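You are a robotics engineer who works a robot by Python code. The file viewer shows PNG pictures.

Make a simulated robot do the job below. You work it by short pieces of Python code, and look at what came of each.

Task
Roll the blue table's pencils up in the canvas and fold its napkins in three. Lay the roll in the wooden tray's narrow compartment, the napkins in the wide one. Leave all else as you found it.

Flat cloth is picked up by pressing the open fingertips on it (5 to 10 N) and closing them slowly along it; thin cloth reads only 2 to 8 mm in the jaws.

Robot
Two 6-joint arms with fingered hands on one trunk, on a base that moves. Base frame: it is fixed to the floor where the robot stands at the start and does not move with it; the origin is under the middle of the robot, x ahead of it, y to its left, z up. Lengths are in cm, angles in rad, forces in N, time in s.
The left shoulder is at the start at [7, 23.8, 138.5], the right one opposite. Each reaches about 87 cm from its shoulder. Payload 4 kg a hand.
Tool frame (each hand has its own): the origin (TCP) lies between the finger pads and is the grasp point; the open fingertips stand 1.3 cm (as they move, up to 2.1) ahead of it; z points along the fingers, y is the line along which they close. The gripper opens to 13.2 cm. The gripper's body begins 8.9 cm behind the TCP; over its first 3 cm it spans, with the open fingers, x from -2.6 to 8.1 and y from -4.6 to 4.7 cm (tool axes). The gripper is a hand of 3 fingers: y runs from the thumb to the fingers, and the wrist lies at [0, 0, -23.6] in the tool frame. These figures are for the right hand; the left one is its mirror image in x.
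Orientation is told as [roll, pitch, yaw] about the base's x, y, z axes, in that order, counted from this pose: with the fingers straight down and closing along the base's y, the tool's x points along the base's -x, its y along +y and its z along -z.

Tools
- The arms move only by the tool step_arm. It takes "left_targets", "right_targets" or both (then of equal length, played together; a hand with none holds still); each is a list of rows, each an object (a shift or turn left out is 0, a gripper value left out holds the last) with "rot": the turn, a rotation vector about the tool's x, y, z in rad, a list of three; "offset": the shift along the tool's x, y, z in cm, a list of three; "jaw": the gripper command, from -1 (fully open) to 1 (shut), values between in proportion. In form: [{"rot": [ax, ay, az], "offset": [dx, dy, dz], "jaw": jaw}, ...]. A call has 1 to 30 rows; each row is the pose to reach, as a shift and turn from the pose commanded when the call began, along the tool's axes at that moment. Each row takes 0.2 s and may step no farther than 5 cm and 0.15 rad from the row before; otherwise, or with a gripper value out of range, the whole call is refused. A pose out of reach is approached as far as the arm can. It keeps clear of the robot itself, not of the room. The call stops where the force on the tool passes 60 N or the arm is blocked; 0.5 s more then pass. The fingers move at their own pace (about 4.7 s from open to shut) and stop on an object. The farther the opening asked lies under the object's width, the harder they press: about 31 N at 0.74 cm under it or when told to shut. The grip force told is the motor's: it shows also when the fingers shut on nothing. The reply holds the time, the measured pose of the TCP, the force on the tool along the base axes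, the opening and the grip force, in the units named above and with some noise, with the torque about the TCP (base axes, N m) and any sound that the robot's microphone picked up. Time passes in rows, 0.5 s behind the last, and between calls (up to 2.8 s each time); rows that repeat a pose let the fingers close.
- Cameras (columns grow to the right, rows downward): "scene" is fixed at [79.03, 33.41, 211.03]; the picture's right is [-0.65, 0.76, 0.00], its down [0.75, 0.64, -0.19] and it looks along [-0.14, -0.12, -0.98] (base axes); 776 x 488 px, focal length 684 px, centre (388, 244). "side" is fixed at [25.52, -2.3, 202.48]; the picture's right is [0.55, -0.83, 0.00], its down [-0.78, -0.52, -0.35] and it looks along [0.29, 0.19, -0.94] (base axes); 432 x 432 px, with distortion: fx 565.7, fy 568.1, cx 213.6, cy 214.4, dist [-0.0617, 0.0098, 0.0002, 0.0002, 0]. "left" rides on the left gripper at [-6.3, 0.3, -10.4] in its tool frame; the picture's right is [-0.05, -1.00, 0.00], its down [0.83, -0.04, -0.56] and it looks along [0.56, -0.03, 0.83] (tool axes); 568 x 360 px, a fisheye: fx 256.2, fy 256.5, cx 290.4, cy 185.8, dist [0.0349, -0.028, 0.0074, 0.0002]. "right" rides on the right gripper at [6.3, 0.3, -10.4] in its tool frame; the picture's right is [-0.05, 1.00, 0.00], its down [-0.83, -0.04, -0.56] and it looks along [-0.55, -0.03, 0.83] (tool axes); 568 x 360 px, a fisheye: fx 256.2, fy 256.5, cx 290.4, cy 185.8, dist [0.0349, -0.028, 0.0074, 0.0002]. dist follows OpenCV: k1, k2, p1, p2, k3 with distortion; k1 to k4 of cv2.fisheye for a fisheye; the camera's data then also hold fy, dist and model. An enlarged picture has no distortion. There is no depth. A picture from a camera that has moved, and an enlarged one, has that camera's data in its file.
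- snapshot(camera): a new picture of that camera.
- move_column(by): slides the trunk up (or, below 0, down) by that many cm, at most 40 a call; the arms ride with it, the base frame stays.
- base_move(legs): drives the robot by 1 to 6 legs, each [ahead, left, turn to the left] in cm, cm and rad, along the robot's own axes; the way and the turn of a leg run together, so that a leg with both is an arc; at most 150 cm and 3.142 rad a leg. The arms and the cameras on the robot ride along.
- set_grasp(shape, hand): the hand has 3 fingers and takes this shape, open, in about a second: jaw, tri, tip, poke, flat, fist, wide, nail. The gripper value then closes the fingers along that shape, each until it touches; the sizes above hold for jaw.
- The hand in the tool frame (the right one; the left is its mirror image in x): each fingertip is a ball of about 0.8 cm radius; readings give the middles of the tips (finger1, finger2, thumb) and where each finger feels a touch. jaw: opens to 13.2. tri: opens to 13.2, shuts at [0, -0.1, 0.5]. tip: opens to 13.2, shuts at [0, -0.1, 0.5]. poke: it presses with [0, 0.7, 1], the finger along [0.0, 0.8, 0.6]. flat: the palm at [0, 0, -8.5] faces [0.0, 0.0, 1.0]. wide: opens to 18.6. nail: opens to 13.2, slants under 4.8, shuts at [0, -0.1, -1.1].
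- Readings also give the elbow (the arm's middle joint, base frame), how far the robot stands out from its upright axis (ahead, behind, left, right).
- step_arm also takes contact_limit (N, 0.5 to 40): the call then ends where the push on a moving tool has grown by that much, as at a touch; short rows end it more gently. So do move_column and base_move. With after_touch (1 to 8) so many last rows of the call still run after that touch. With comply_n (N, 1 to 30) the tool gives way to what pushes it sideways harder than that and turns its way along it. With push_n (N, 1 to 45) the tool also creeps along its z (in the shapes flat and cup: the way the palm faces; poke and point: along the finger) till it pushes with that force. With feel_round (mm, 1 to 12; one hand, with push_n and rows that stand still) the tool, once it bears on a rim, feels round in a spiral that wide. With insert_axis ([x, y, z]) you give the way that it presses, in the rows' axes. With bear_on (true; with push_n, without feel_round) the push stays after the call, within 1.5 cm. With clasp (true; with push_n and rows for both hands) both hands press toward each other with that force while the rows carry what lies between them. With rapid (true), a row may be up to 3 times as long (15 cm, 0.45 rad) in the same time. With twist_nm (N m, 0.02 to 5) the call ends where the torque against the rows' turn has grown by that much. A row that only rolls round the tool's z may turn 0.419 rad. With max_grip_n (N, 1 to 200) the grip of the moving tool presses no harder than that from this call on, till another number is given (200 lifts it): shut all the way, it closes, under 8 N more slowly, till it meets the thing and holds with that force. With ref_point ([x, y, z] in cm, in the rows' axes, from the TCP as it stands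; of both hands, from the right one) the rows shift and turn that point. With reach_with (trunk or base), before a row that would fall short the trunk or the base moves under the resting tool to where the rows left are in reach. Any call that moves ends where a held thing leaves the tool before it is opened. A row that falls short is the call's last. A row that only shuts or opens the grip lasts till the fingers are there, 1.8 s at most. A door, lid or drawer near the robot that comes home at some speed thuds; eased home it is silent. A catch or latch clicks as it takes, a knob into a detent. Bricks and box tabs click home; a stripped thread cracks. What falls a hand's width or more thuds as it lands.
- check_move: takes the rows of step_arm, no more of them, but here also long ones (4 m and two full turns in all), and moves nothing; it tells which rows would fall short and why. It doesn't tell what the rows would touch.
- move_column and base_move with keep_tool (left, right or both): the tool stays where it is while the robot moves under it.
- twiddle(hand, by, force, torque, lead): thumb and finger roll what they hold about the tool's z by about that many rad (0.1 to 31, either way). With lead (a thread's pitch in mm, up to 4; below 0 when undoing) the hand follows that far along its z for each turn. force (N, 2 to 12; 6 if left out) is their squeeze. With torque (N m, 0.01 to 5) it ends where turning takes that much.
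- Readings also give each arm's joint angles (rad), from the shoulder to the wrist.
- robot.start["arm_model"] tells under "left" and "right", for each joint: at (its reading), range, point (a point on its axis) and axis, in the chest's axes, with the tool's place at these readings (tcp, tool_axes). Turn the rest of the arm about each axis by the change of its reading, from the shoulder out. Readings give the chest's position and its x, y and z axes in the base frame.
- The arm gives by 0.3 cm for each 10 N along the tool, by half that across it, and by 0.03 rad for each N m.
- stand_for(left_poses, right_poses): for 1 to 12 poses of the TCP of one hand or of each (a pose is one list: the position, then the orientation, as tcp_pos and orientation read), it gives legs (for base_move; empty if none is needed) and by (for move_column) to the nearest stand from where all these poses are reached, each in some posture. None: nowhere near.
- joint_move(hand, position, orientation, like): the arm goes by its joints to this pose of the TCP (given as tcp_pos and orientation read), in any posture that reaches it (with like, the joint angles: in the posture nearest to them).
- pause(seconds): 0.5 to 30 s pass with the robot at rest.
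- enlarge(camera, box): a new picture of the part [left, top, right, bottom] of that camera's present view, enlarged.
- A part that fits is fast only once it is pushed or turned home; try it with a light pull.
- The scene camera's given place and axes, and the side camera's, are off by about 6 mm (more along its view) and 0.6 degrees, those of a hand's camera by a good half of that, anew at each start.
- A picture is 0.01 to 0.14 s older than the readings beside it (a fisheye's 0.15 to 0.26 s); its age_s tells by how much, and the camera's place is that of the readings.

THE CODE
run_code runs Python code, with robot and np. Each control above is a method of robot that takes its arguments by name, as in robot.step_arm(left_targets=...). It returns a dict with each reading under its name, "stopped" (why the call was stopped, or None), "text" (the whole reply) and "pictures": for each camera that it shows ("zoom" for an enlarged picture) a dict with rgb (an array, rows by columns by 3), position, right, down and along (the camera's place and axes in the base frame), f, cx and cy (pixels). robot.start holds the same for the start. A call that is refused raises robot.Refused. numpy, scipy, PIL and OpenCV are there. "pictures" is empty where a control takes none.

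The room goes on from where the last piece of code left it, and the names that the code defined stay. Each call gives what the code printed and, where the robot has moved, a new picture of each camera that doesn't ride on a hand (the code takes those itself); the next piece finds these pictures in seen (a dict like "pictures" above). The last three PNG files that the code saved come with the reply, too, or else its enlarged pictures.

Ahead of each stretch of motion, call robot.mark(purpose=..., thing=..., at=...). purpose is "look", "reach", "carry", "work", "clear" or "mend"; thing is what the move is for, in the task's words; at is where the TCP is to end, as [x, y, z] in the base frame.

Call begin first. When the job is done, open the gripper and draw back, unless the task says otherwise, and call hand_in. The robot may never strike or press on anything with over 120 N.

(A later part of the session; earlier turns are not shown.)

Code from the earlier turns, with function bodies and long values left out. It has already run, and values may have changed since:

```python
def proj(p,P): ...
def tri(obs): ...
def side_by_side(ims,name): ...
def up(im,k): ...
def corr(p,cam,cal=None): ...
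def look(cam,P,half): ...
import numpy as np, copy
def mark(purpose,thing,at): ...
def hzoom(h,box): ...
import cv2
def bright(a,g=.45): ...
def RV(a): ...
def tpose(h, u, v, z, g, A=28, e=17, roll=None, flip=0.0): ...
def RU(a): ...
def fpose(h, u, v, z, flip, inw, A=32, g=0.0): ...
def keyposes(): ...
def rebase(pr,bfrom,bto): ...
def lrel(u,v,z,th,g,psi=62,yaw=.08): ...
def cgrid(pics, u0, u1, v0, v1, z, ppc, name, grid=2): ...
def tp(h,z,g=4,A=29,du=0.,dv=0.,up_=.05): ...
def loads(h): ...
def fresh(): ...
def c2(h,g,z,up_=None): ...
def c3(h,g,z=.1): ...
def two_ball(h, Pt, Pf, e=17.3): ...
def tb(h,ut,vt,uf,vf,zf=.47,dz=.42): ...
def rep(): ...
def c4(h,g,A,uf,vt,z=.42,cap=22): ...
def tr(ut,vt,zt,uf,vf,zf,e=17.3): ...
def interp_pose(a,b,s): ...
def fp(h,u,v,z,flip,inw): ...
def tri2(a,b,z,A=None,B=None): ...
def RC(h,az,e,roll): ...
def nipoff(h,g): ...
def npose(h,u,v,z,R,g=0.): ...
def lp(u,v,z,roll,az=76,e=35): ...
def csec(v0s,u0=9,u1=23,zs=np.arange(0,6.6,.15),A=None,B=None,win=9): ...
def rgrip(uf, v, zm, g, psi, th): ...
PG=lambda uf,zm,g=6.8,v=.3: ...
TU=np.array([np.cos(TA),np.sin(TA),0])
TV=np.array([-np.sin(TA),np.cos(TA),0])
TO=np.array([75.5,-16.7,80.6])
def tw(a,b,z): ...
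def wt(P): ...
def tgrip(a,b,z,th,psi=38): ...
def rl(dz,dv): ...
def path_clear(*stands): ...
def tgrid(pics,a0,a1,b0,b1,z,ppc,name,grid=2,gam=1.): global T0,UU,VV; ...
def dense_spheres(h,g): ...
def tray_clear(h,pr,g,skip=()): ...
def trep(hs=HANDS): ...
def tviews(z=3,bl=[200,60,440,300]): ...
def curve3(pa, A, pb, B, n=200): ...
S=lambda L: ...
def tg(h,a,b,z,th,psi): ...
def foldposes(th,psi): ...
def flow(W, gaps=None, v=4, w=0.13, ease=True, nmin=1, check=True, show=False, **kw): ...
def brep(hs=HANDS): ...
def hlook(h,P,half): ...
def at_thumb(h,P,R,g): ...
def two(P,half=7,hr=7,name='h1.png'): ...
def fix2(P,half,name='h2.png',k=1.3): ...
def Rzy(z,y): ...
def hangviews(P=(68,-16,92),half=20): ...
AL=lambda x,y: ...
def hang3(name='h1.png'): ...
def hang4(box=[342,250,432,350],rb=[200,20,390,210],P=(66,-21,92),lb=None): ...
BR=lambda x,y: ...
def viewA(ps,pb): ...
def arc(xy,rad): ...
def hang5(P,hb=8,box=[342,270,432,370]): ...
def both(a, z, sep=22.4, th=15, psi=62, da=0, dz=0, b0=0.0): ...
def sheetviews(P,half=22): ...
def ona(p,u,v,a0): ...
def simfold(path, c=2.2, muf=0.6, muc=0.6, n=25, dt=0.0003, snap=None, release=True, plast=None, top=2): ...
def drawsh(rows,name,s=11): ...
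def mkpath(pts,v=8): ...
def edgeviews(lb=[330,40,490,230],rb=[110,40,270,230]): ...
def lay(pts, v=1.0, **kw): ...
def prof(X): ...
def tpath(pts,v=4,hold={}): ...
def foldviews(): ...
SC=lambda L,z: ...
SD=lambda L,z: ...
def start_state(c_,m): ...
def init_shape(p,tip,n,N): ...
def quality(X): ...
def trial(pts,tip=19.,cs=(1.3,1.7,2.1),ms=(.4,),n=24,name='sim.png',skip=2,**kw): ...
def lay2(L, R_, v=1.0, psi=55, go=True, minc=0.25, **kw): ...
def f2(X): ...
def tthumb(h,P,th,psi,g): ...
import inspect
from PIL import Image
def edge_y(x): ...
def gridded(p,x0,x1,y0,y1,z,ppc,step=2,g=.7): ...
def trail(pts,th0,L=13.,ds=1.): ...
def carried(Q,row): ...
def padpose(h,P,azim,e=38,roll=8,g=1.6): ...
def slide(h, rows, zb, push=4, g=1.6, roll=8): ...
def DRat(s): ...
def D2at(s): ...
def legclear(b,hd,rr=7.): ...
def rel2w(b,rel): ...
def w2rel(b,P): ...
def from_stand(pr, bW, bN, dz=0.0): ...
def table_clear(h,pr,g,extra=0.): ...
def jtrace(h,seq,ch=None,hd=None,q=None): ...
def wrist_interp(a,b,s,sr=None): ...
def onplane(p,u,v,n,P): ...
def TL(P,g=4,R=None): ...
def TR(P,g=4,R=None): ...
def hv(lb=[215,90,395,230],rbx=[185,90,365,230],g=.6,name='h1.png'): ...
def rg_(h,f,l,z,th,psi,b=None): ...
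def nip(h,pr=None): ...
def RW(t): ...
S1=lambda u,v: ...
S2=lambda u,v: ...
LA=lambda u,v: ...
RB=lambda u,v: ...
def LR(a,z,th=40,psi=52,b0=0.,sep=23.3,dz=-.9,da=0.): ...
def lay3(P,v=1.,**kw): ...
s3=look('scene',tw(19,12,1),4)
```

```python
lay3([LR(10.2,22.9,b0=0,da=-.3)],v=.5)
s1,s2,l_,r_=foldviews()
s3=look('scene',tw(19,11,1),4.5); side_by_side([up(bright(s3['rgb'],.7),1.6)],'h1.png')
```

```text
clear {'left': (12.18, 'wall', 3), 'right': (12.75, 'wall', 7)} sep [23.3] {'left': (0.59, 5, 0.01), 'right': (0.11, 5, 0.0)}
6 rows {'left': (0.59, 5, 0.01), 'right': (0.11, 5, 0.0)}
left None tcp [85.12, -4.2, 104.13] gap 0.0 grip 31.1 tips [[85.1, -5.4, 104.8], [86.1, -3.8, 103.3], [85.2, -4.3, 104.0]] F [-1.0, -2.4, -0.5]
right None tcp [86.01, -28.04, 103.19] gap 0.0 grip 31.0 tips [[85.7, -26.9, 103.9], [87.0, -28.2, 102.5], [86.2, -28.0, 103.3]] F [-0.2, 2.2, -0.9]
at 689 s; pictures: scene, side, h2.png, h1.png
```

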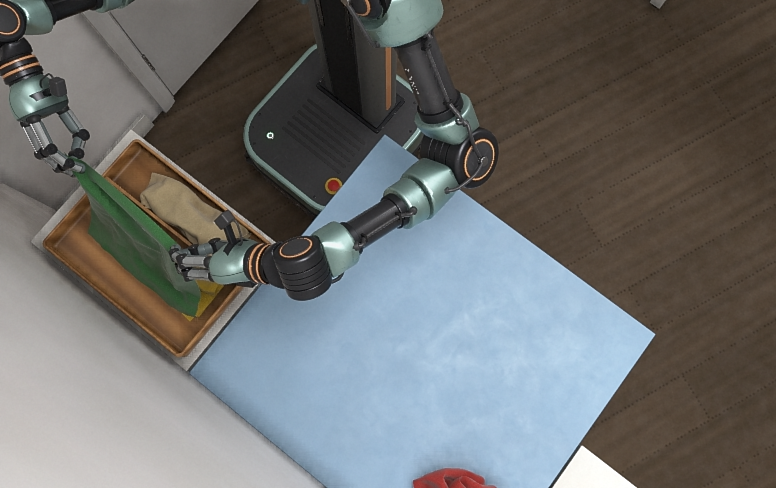

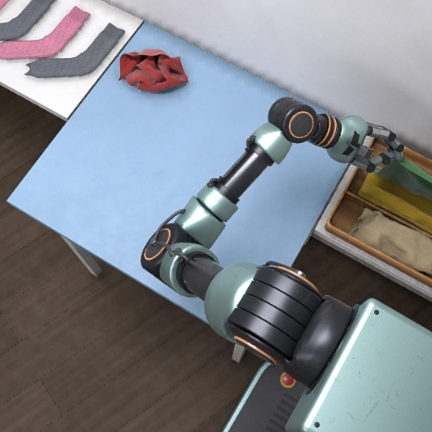

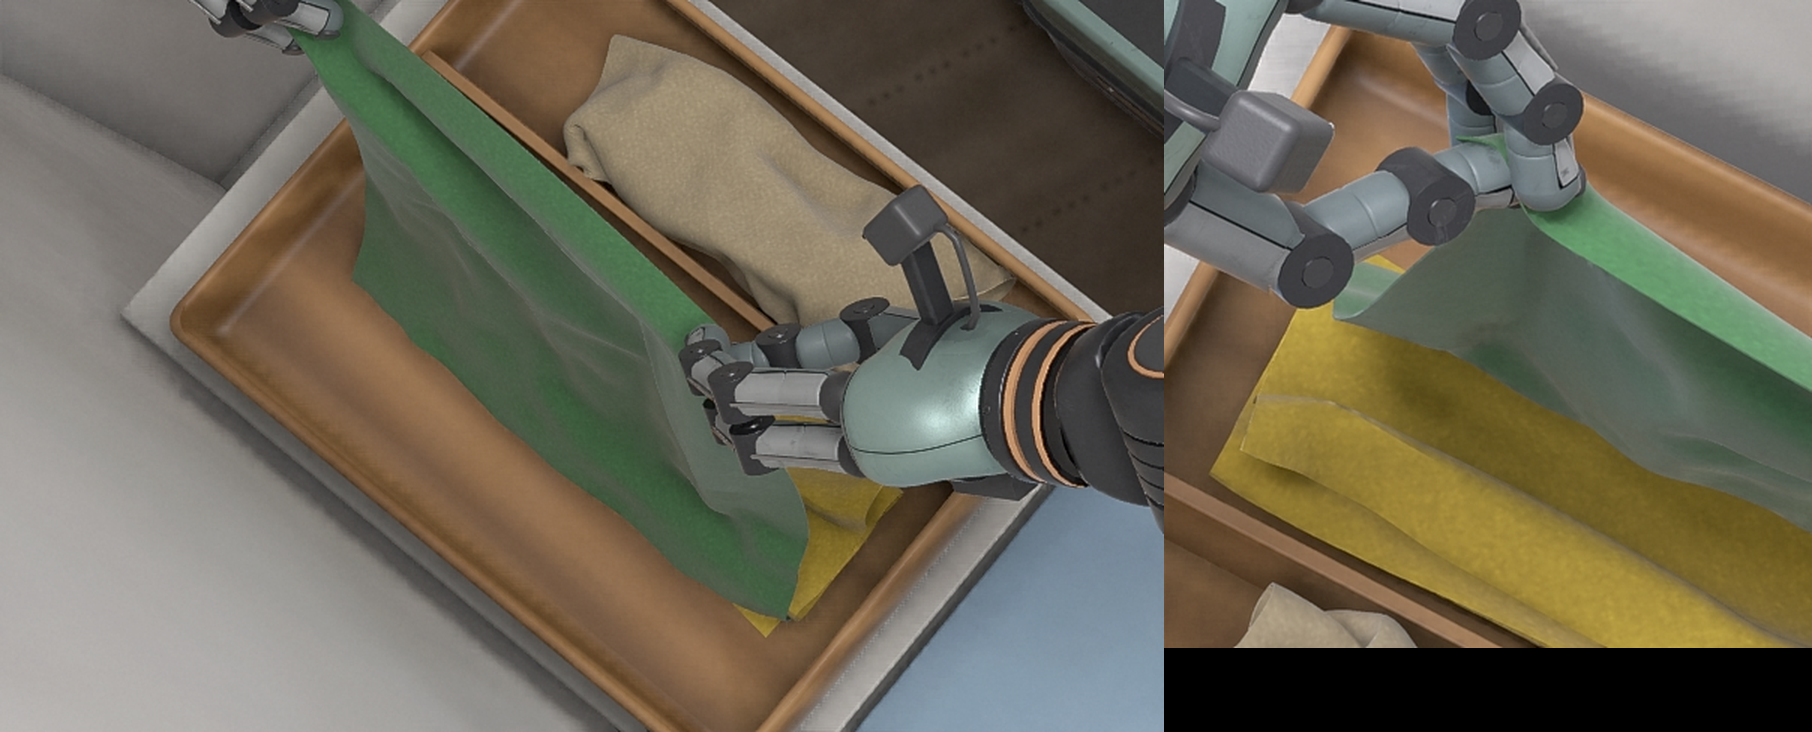

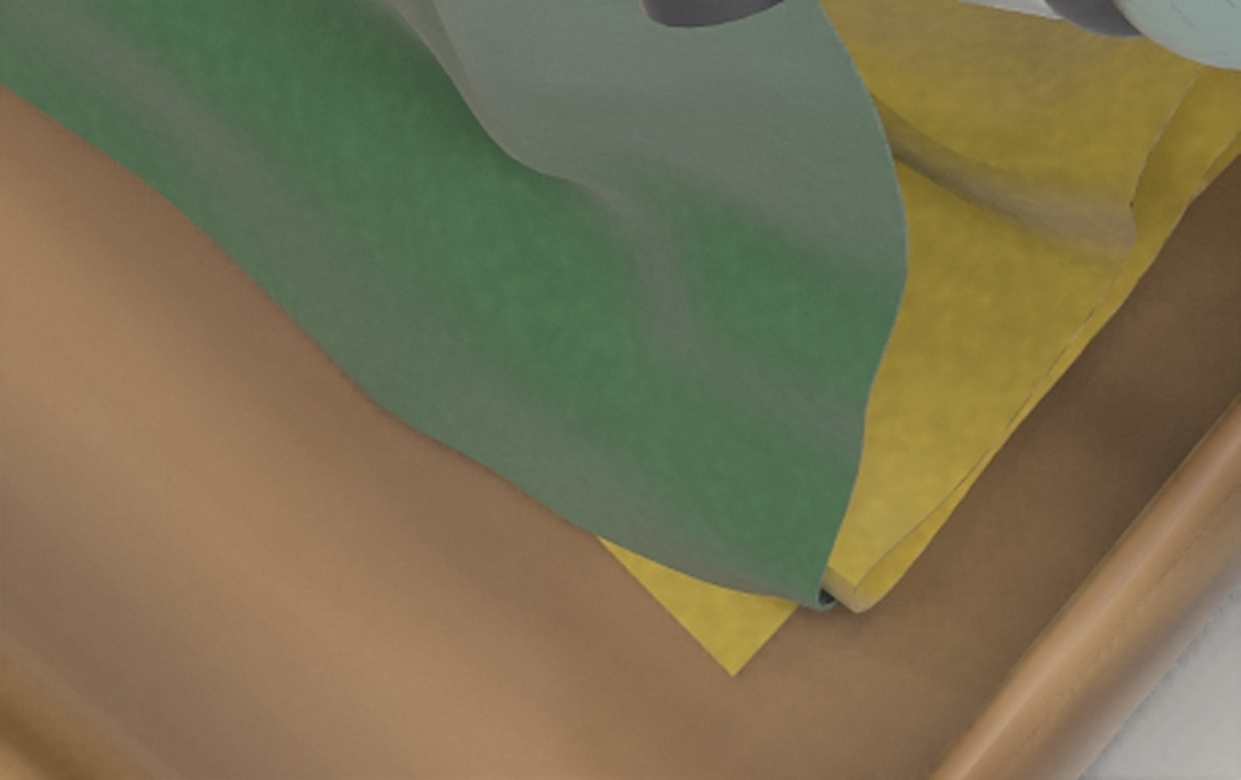

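```python
print(SC([(352,278),(405,335),(460,378),(540,460),(620,517),(680,570),(740,605),(785,619)],.7))
```

```text
[[19.2, -13.6], [19.7, -9.7], [19.6, -6.2], [20.2, -0.6], [20.0, 4.2], [20.1, 8.1], [19.6, 11.4], [18.8, 13.5]]
at 689 s; pictures: none, as the robot has not moved
```

```python
lay3([LR(11.3,20.6),LR(12.9,18.4),LR(14.4,17.0),LR(17,15.0,th=35,psi=51)],v=.8)
s1,s2,l_,r_=foldviews()
```

```text
clear {'left': (6.98, 'wall', 3), 'right': (6.98, 'wall', 7)} sep [23.3 23.3 23.3 23.3] {'left': (0.57, 14, 0.02), 'right': (0.11, 0, 0.02)}
15 rows {'left': (0.57, 14, 0.02), 'right': (0.11, 0, 0.02)}
left None tcp [91.76, -3.88, 96.26] gap 0.0 grip 31.3 tips [[91.8, -5.0, 96.9], [92.6, -3.5, 95.3], [91.9, -4.0, 96.1]] F [-1.3, -2.0, -0.3]
right None tcp [92.91, -27.68, 95.31] gap 0.0 grip 31.2 tips [[92.7, -26.5, 96.0], [93.8, -27.9, 94.5], [93.1, -27.6, 95.4]] F [-1.0, 2.1, -0.7]
at 695 s; pictures: scene, side, h1.png, h2.png
```

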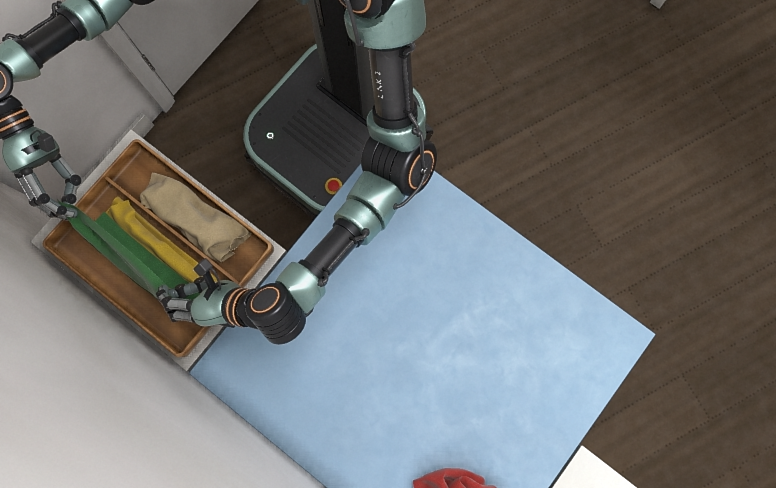

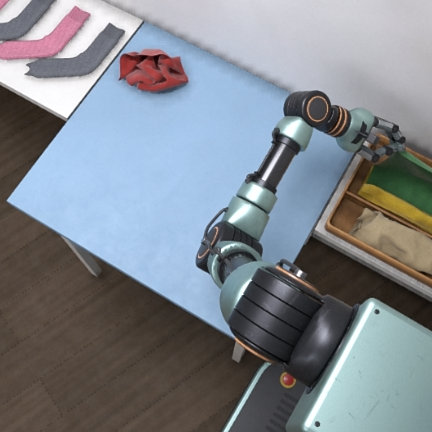

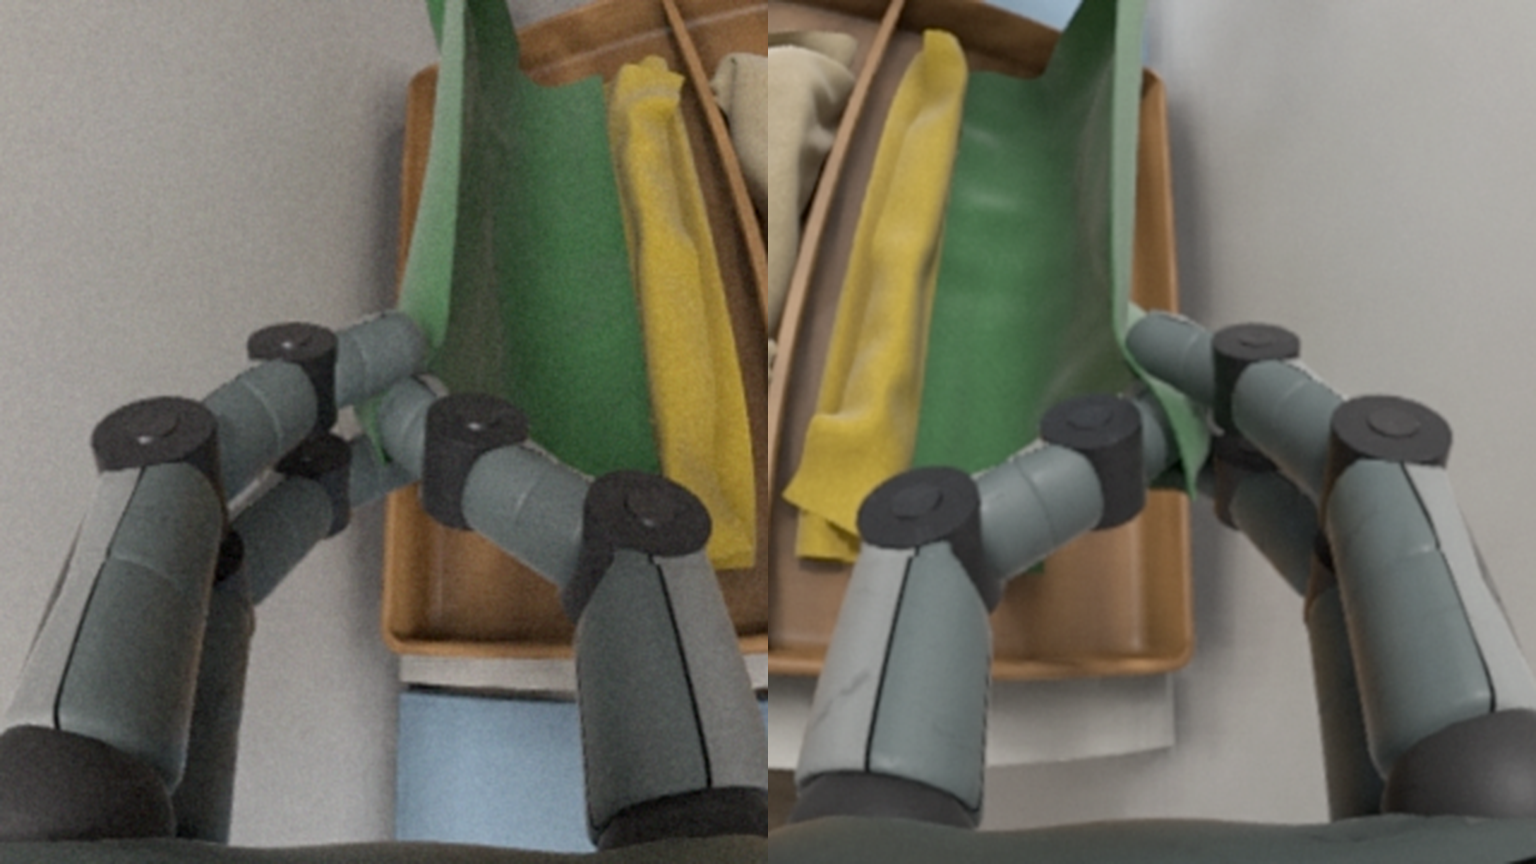

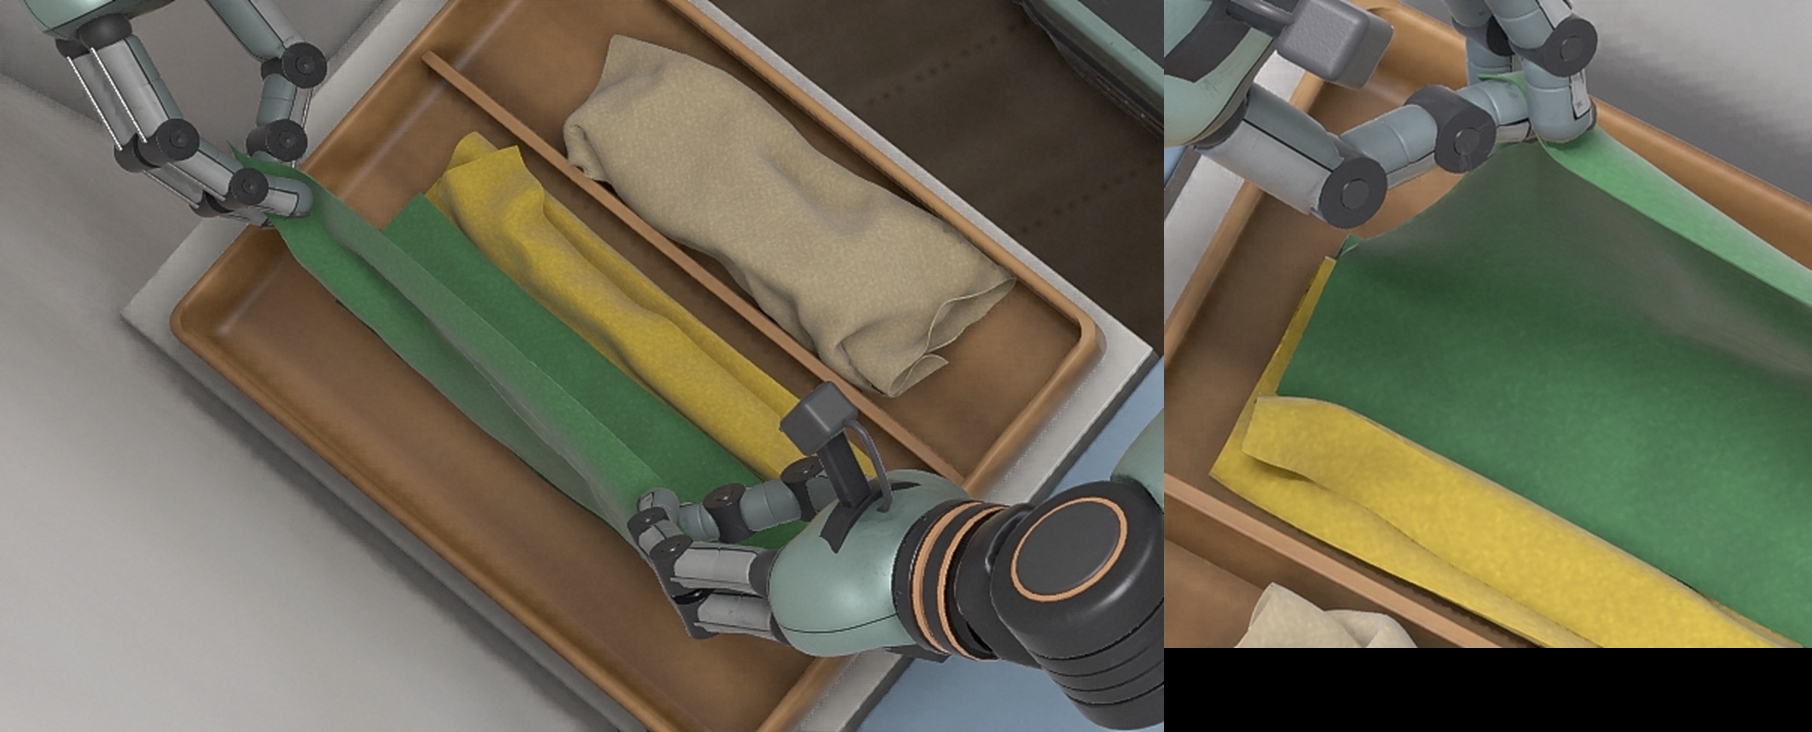

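```python
la=hzoom('left',[345,5,425,85]); rb=hzoom('right',[155,0,235,80]); rb2=hzoom('right',[125,140,225,240])
s3=look('scene',tw(13,-11,2),4.5); s4=corr(robot.enlarge(camera='side',box=[354,172,396,214])['pictures']['zoom'],'side')
side_by_side([up(bright(x['rgb'],.75),1.15) for x in(la,rb,rb2)],'h1.png'); side_by_side([up(bright(s3['rgb'],.7),1.4),up(bright(s4['rgb'],.7),1.6)],'h2.png')
```

```text
at 695 s; pictures: h1.png, h2.png
```

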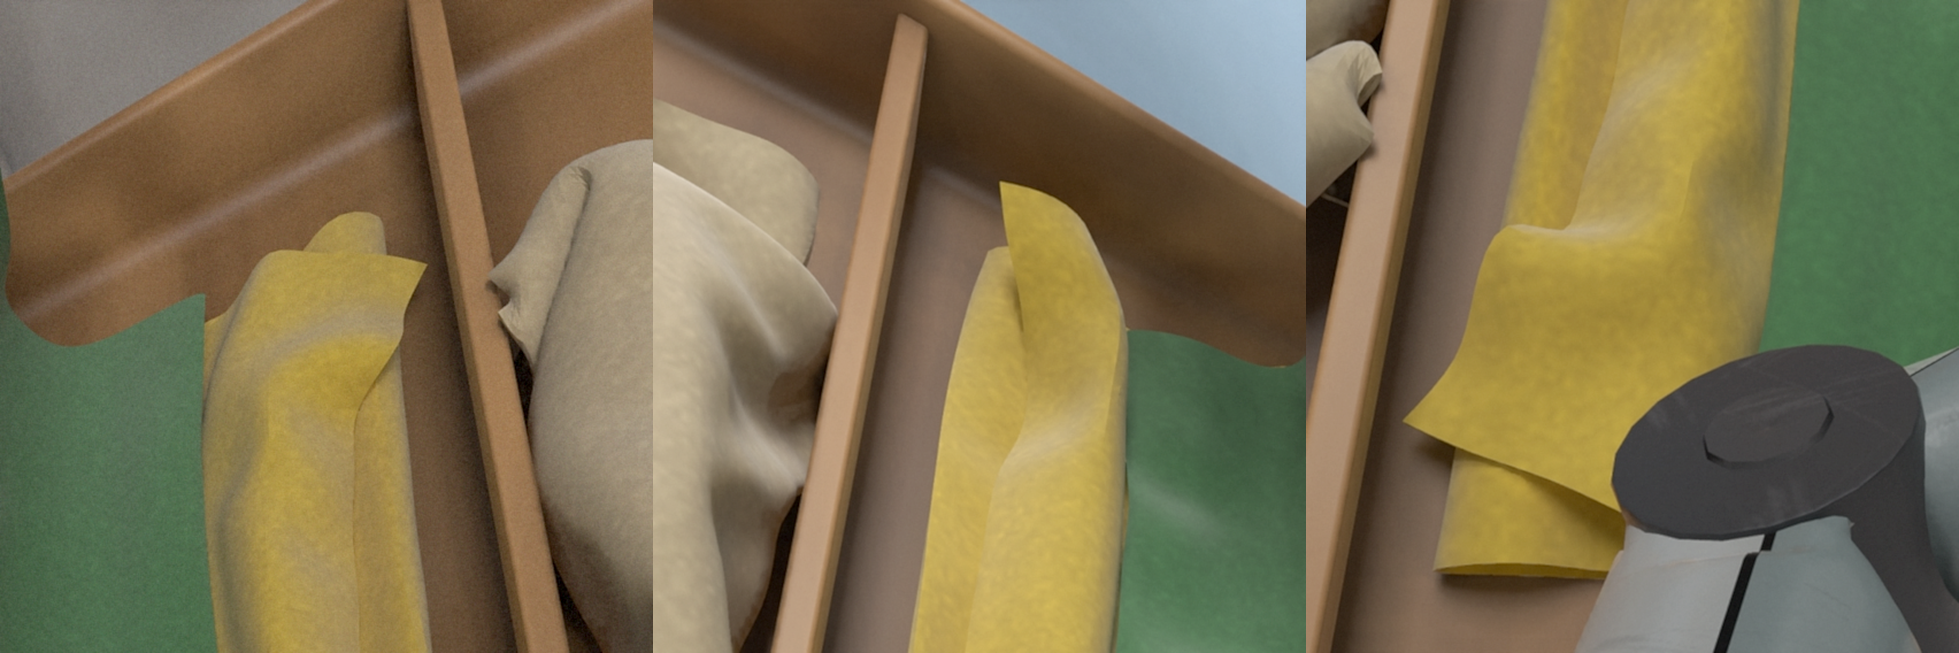

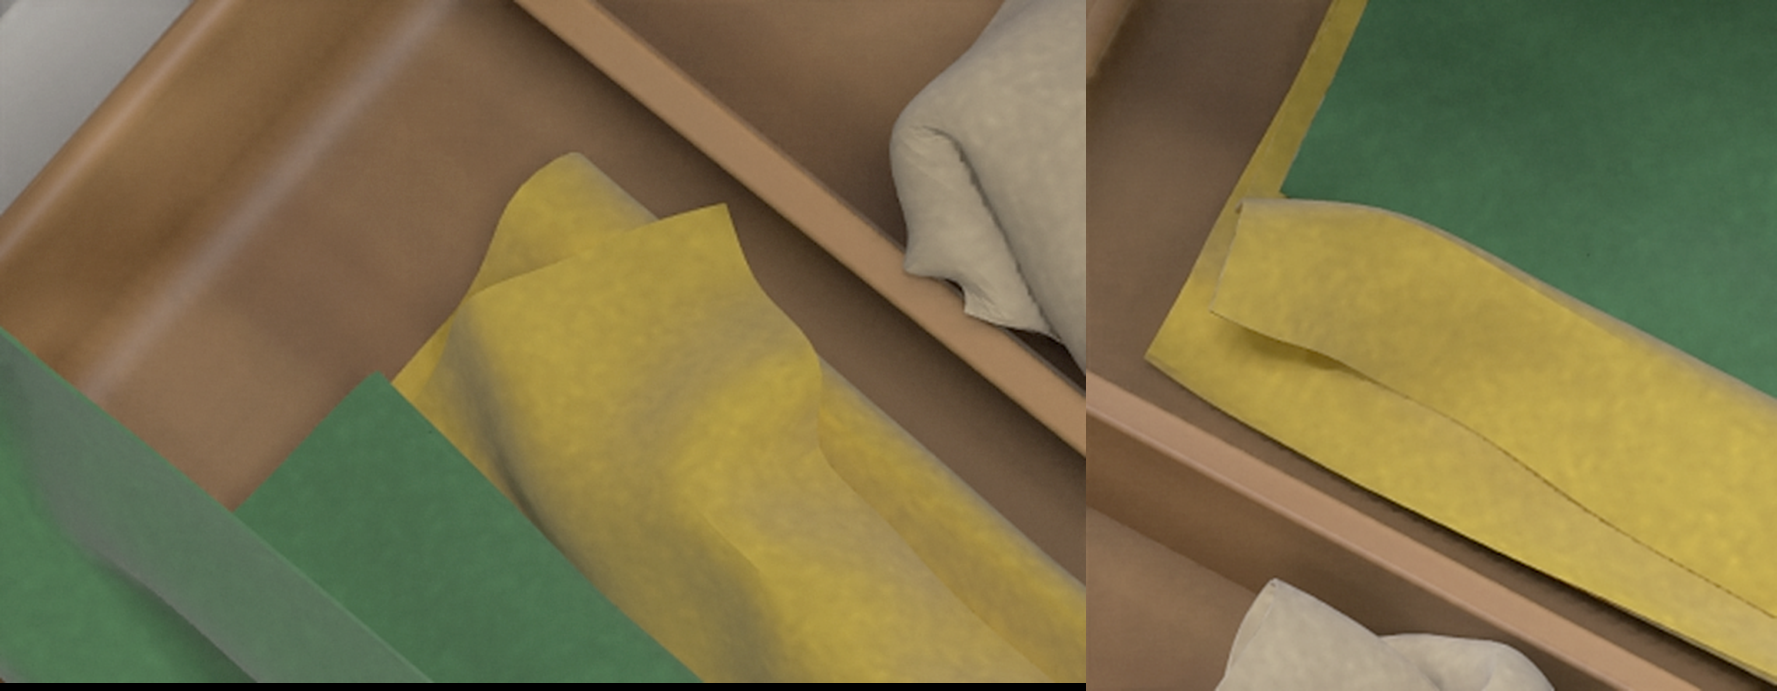

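```python
def TW_(t): return wt(t[0])[0].round(1).tolist(),t[1]
k=1.15; w_=653
print('right corner',TW_(tri([(s3,726/1.4,204/1.4),(la,427/k,263/k),(rb2,(1403-2*w_)/k,421/k)])))
print('right crest',TW_(tri([(s3,468/1.4,298/1.4),(la,268/k,253/k)])))
print('right fold1',TW_(tri([(s3,575/1.4,152/1.4),(rb2,(1436-2*w_)/k,570/k)])))
print('green fold right',TW_(tri([(s3,378/1.4,373/1.4),(la,204/k,293/k)])))
print('left corner',TW_(tri([(s4,(1212-1086)/1.6,313/1.6),(rb,(1001-w_)/k,182/k)])))
print('left crest',TW_(tri([(s4,(1241-1086)/1.6,203/1.6),(rb,(1075-w_)/k,212/k)])))
print('green fold left',TW_(tri([(s4,(1279-1086)/1.6,193/1.6),(rb,(1127-w_)/k,330/k)])))
l2=hzoom('left',[330,30,440,240]); r2=hzoom('right',[130,10,240,220]); sc=look('scene',tw(13,0,1.5),13)
# height by correlation between the two hand cameras and the scene camera
def tortho(p,a0,a1,b0,b1,z,ppc):
    A,B=np.meshgrid(a1-(np.arange(int((a1-a0)*ppc))+.5)/ppc,b1-(np.arange(int((b1-b0)*ppc))+.5)/ppc,indexing='ij')
    P=TO+A.ravel()[:,None]*TU+B.ravel()[:,None]*TV+[0,0,z]; uv=proj(p,P).astype(np.float32)
    return cv2.remap(p['rgb'],uv[:,0].reshape(A.shape),uv[:,1].reshape(A.shape),cv2.INTER_CUBIC)
Image.fromarray(np.vstack([bright(tortho(p,8,20,-16,16,1.5,40),.75) for p in(sc,l2,r2)])).save('h1.png')
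```

```text
right corner ([9.4, -11.5, 0.8], [0.14, 0.08, 0.1])
right crest ([12.5, -13.2, 1.4], [0.05, 0.05])
right fold1 ([10.1, -13.7, 0.9], [0.08, 0.08])
green fold right ([14.0, -13.8, 0.7], [0.04, 0.04])
left corner ([10.8, 13.4, 2.8], [0.03, 0.03])
left crest ([12.4, 13.8, 2.8], [0.12, 0.12])
green fold left ([14.0, 13.3, 0.9], [0.0, 0.0])
at 695 s; pictures: h1.png
```

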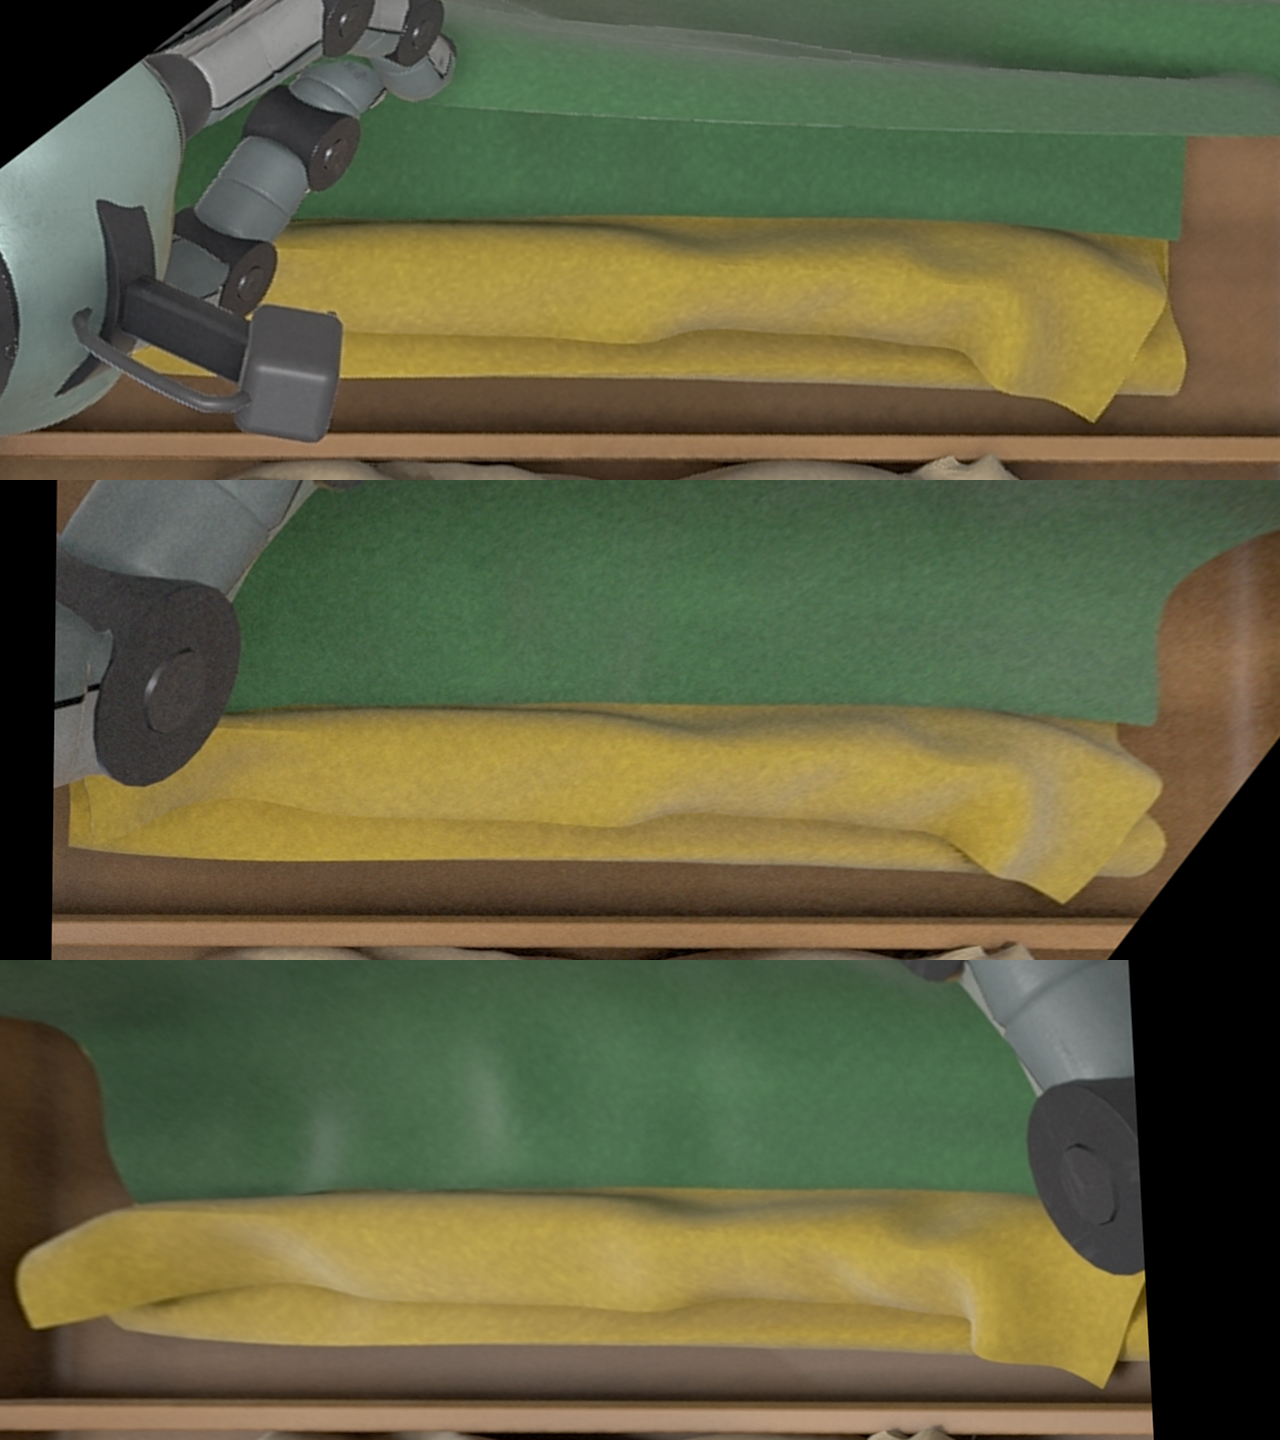

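```python
mark('mend','green napkin',tg('left',*LR(8.3,16.8)[0])[0])
lay3([LR(14.6,17.6),LR(12,20.7),LR(9.5,22.5),LR(7.9,20.6),LR(7.4,18.3),LR(8.3,16.6)],v=[1,1,.8,.7,.7,.6])
s1,s2,l_,r_=foldviews()
```

```text
clear {'left': (7.36, 'wall', 3), 'right': (7.36, 'wall', 7)} sep [23.3 23.3 23.3 23.3 23.3 23.3] {'left': (0.54, 14, 0.02), 'right': (0.11, 13, 0.02)}
23 rows {'left': (0.54, 14, 0.02), 'right': (0.11, 13, 0.02)}
left None tcp [83.03, -4.33, 97.82] gap 0.0 grip 30.4 tips [[83.0, -5.5, 98.5], [84.0, -4.0, 97.0], [83.1, -4.4, 97.7]] F [-1.3, -2.3, -0.3]
right None tcp [84.22, -28.1, 96.87] gap 0.0 grip 30.6 tips [[84.0, -26.9, 97.6], [85.2, -28.3, 96.1], [84.4, -28.1, 97.0]] F [-1.0, 1.8, -0.5]
at 700 s; pictures: scene, side, h1.png, h2.png
```

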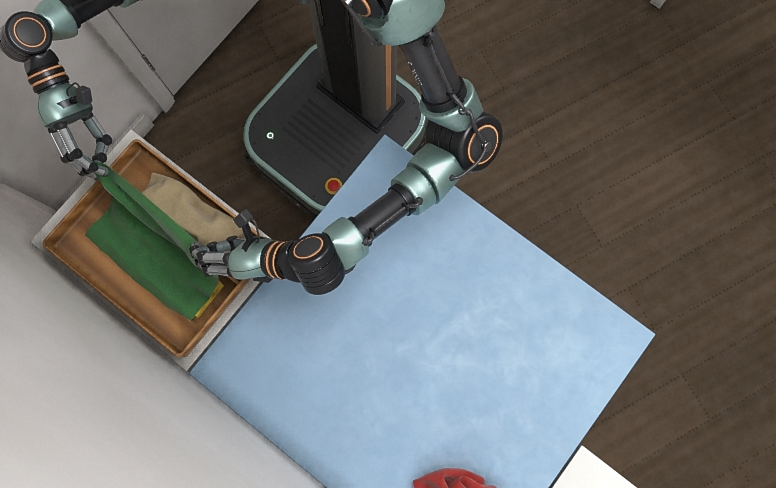

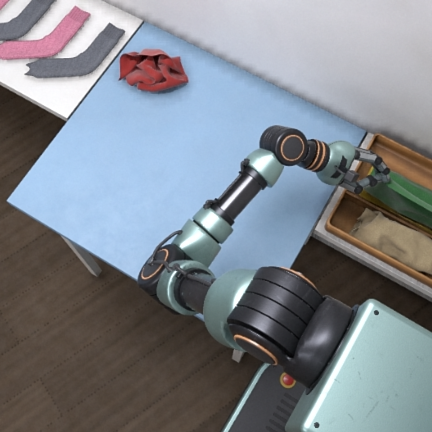

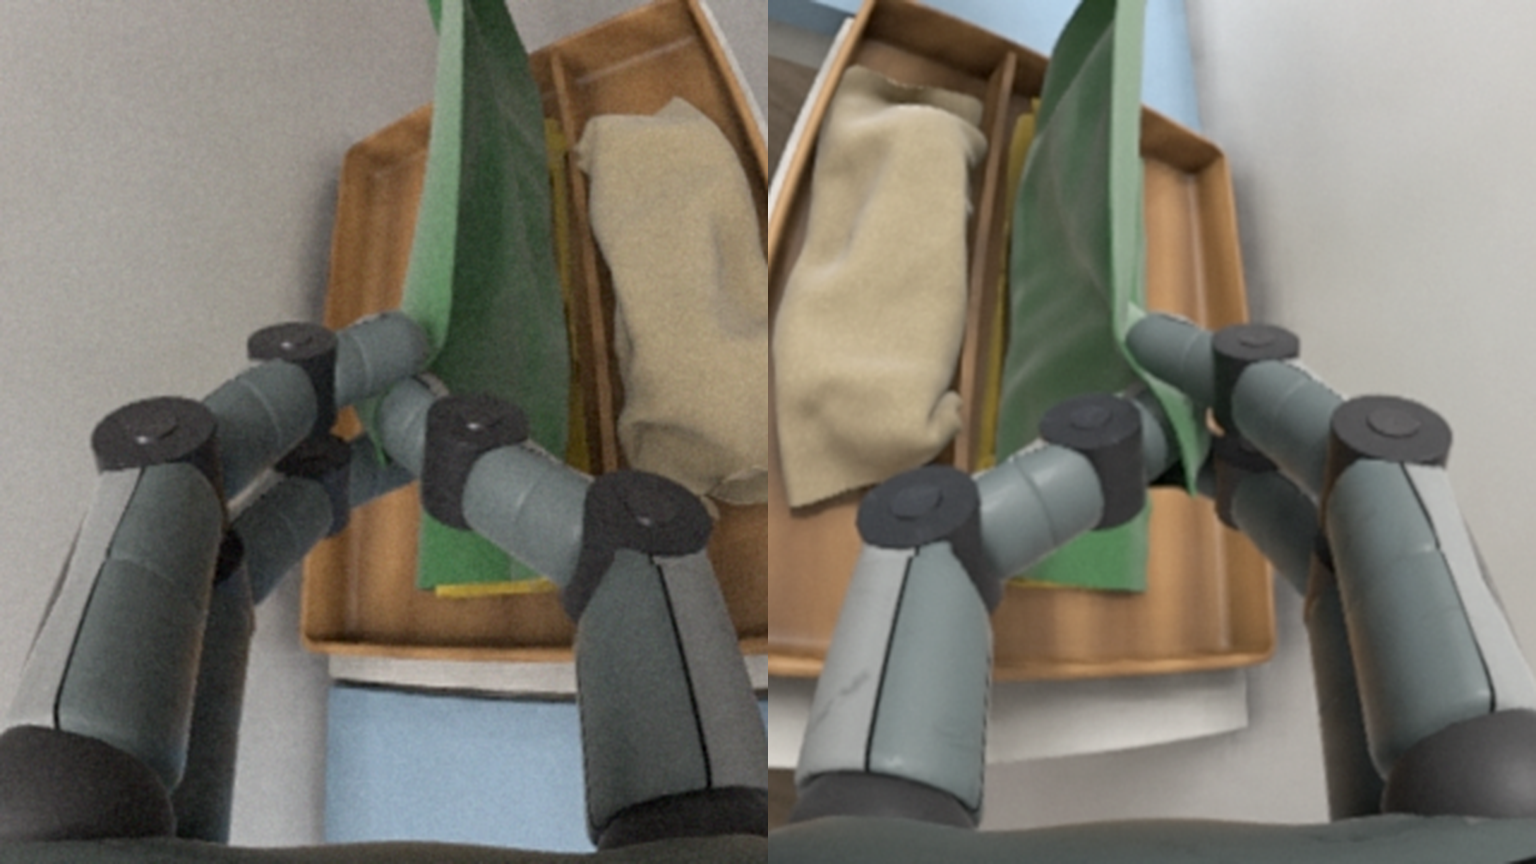

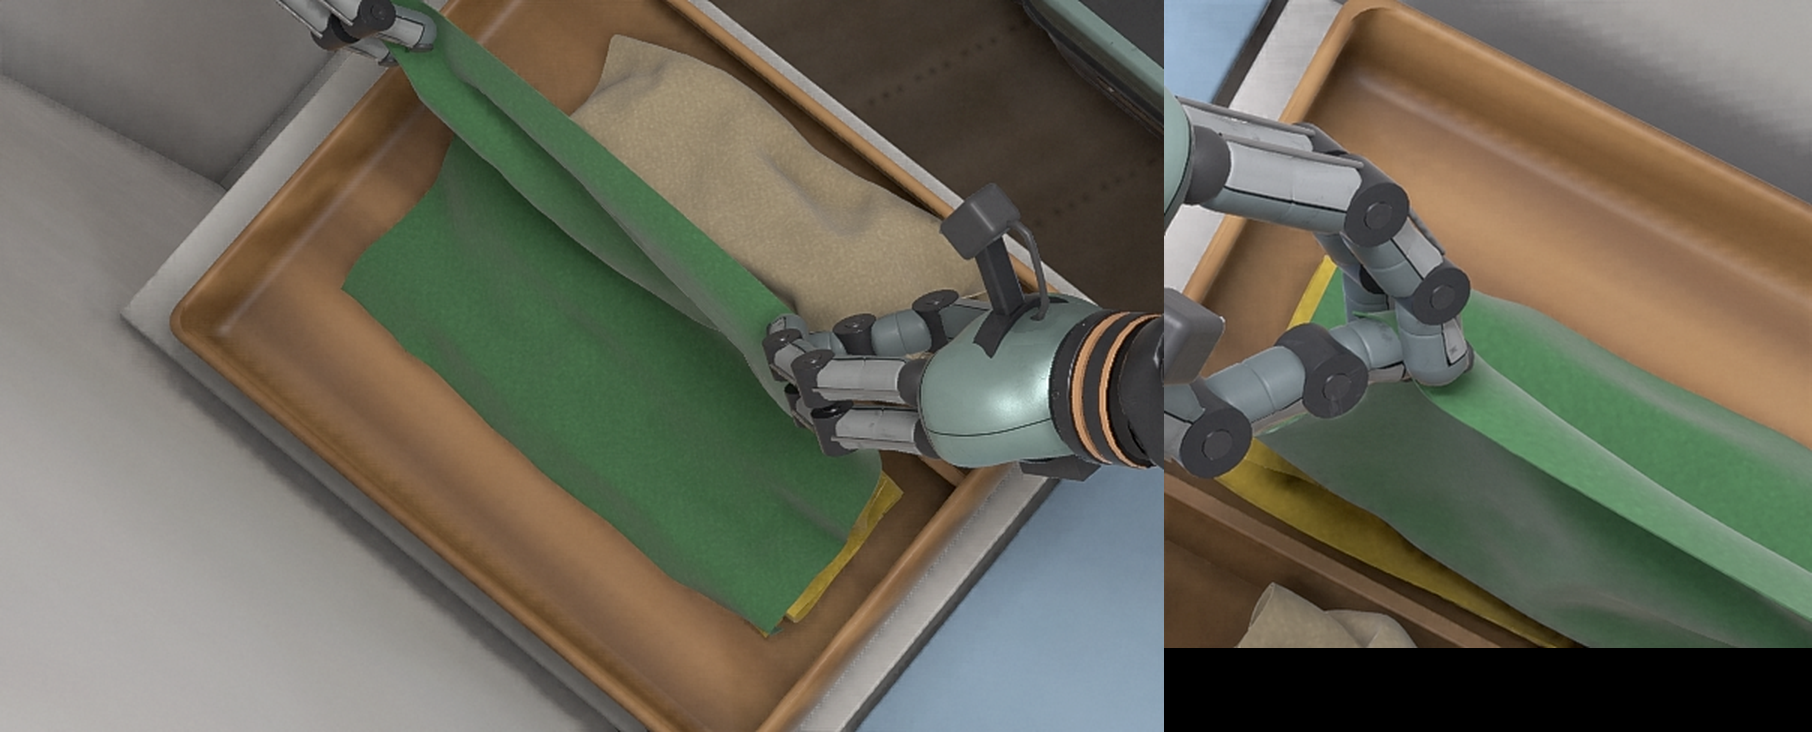

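```python
print(SC([(343,288),(405,348),(460,397),(540,470),(620,535),(680,585),(770,632)],.4))
mark('work','green napkin',tg('left',*LR(11.8,3.5,2,30)[0])[0])
lay3([LR(10,15.9),LR(12.5,15.4),LR(15,14.6,th=36),LR(17.4,13.3,th=30,psi=50),LR(19.5,11.4,th=22,psi=48)],v=.8)
s1,s2,l_,r_=foldviews()
```

```text
[[19.8, -13.7], [20.2, -9.4], [20.3, -5.7], [20.6, -0.4], [20.6, 4.7], [20.7, 8.5], [19.8, 13.2]]
clear {'left': (3.74, 'wall', 3), 'right': (3.74, 'wall', 7)} sep [23.3 23.3 23.3 23.3 23.3] {'left': (0.51, 16, 0.02), 'right': (0.11, 0, 0.02)}
17 rows {'left': (0.51, 16, 0.02), 'right': (0.11, 0, 0.02)}
left None tcp [94.29, -3.76, 92.63] gap 0.0 grip 31.1 tips [[94.5, -4.9, 93.2], [94.9, -3.3, 91.6], [94.4, -3.9, 92.5]] F [-1.1, -2.3, -0.1]
right None tcp [95.47, -27.59, 91.85] gap 0.0 grip 31.1 tips [[95.4, -26.4, 92.5], [96.2, -27.9, 90.9], [95.7, -27.6, 91.9]] F [-1.1, 2.1, -0.7]
at 704 s; pictures: scene, side, h1.png, h2.png
```

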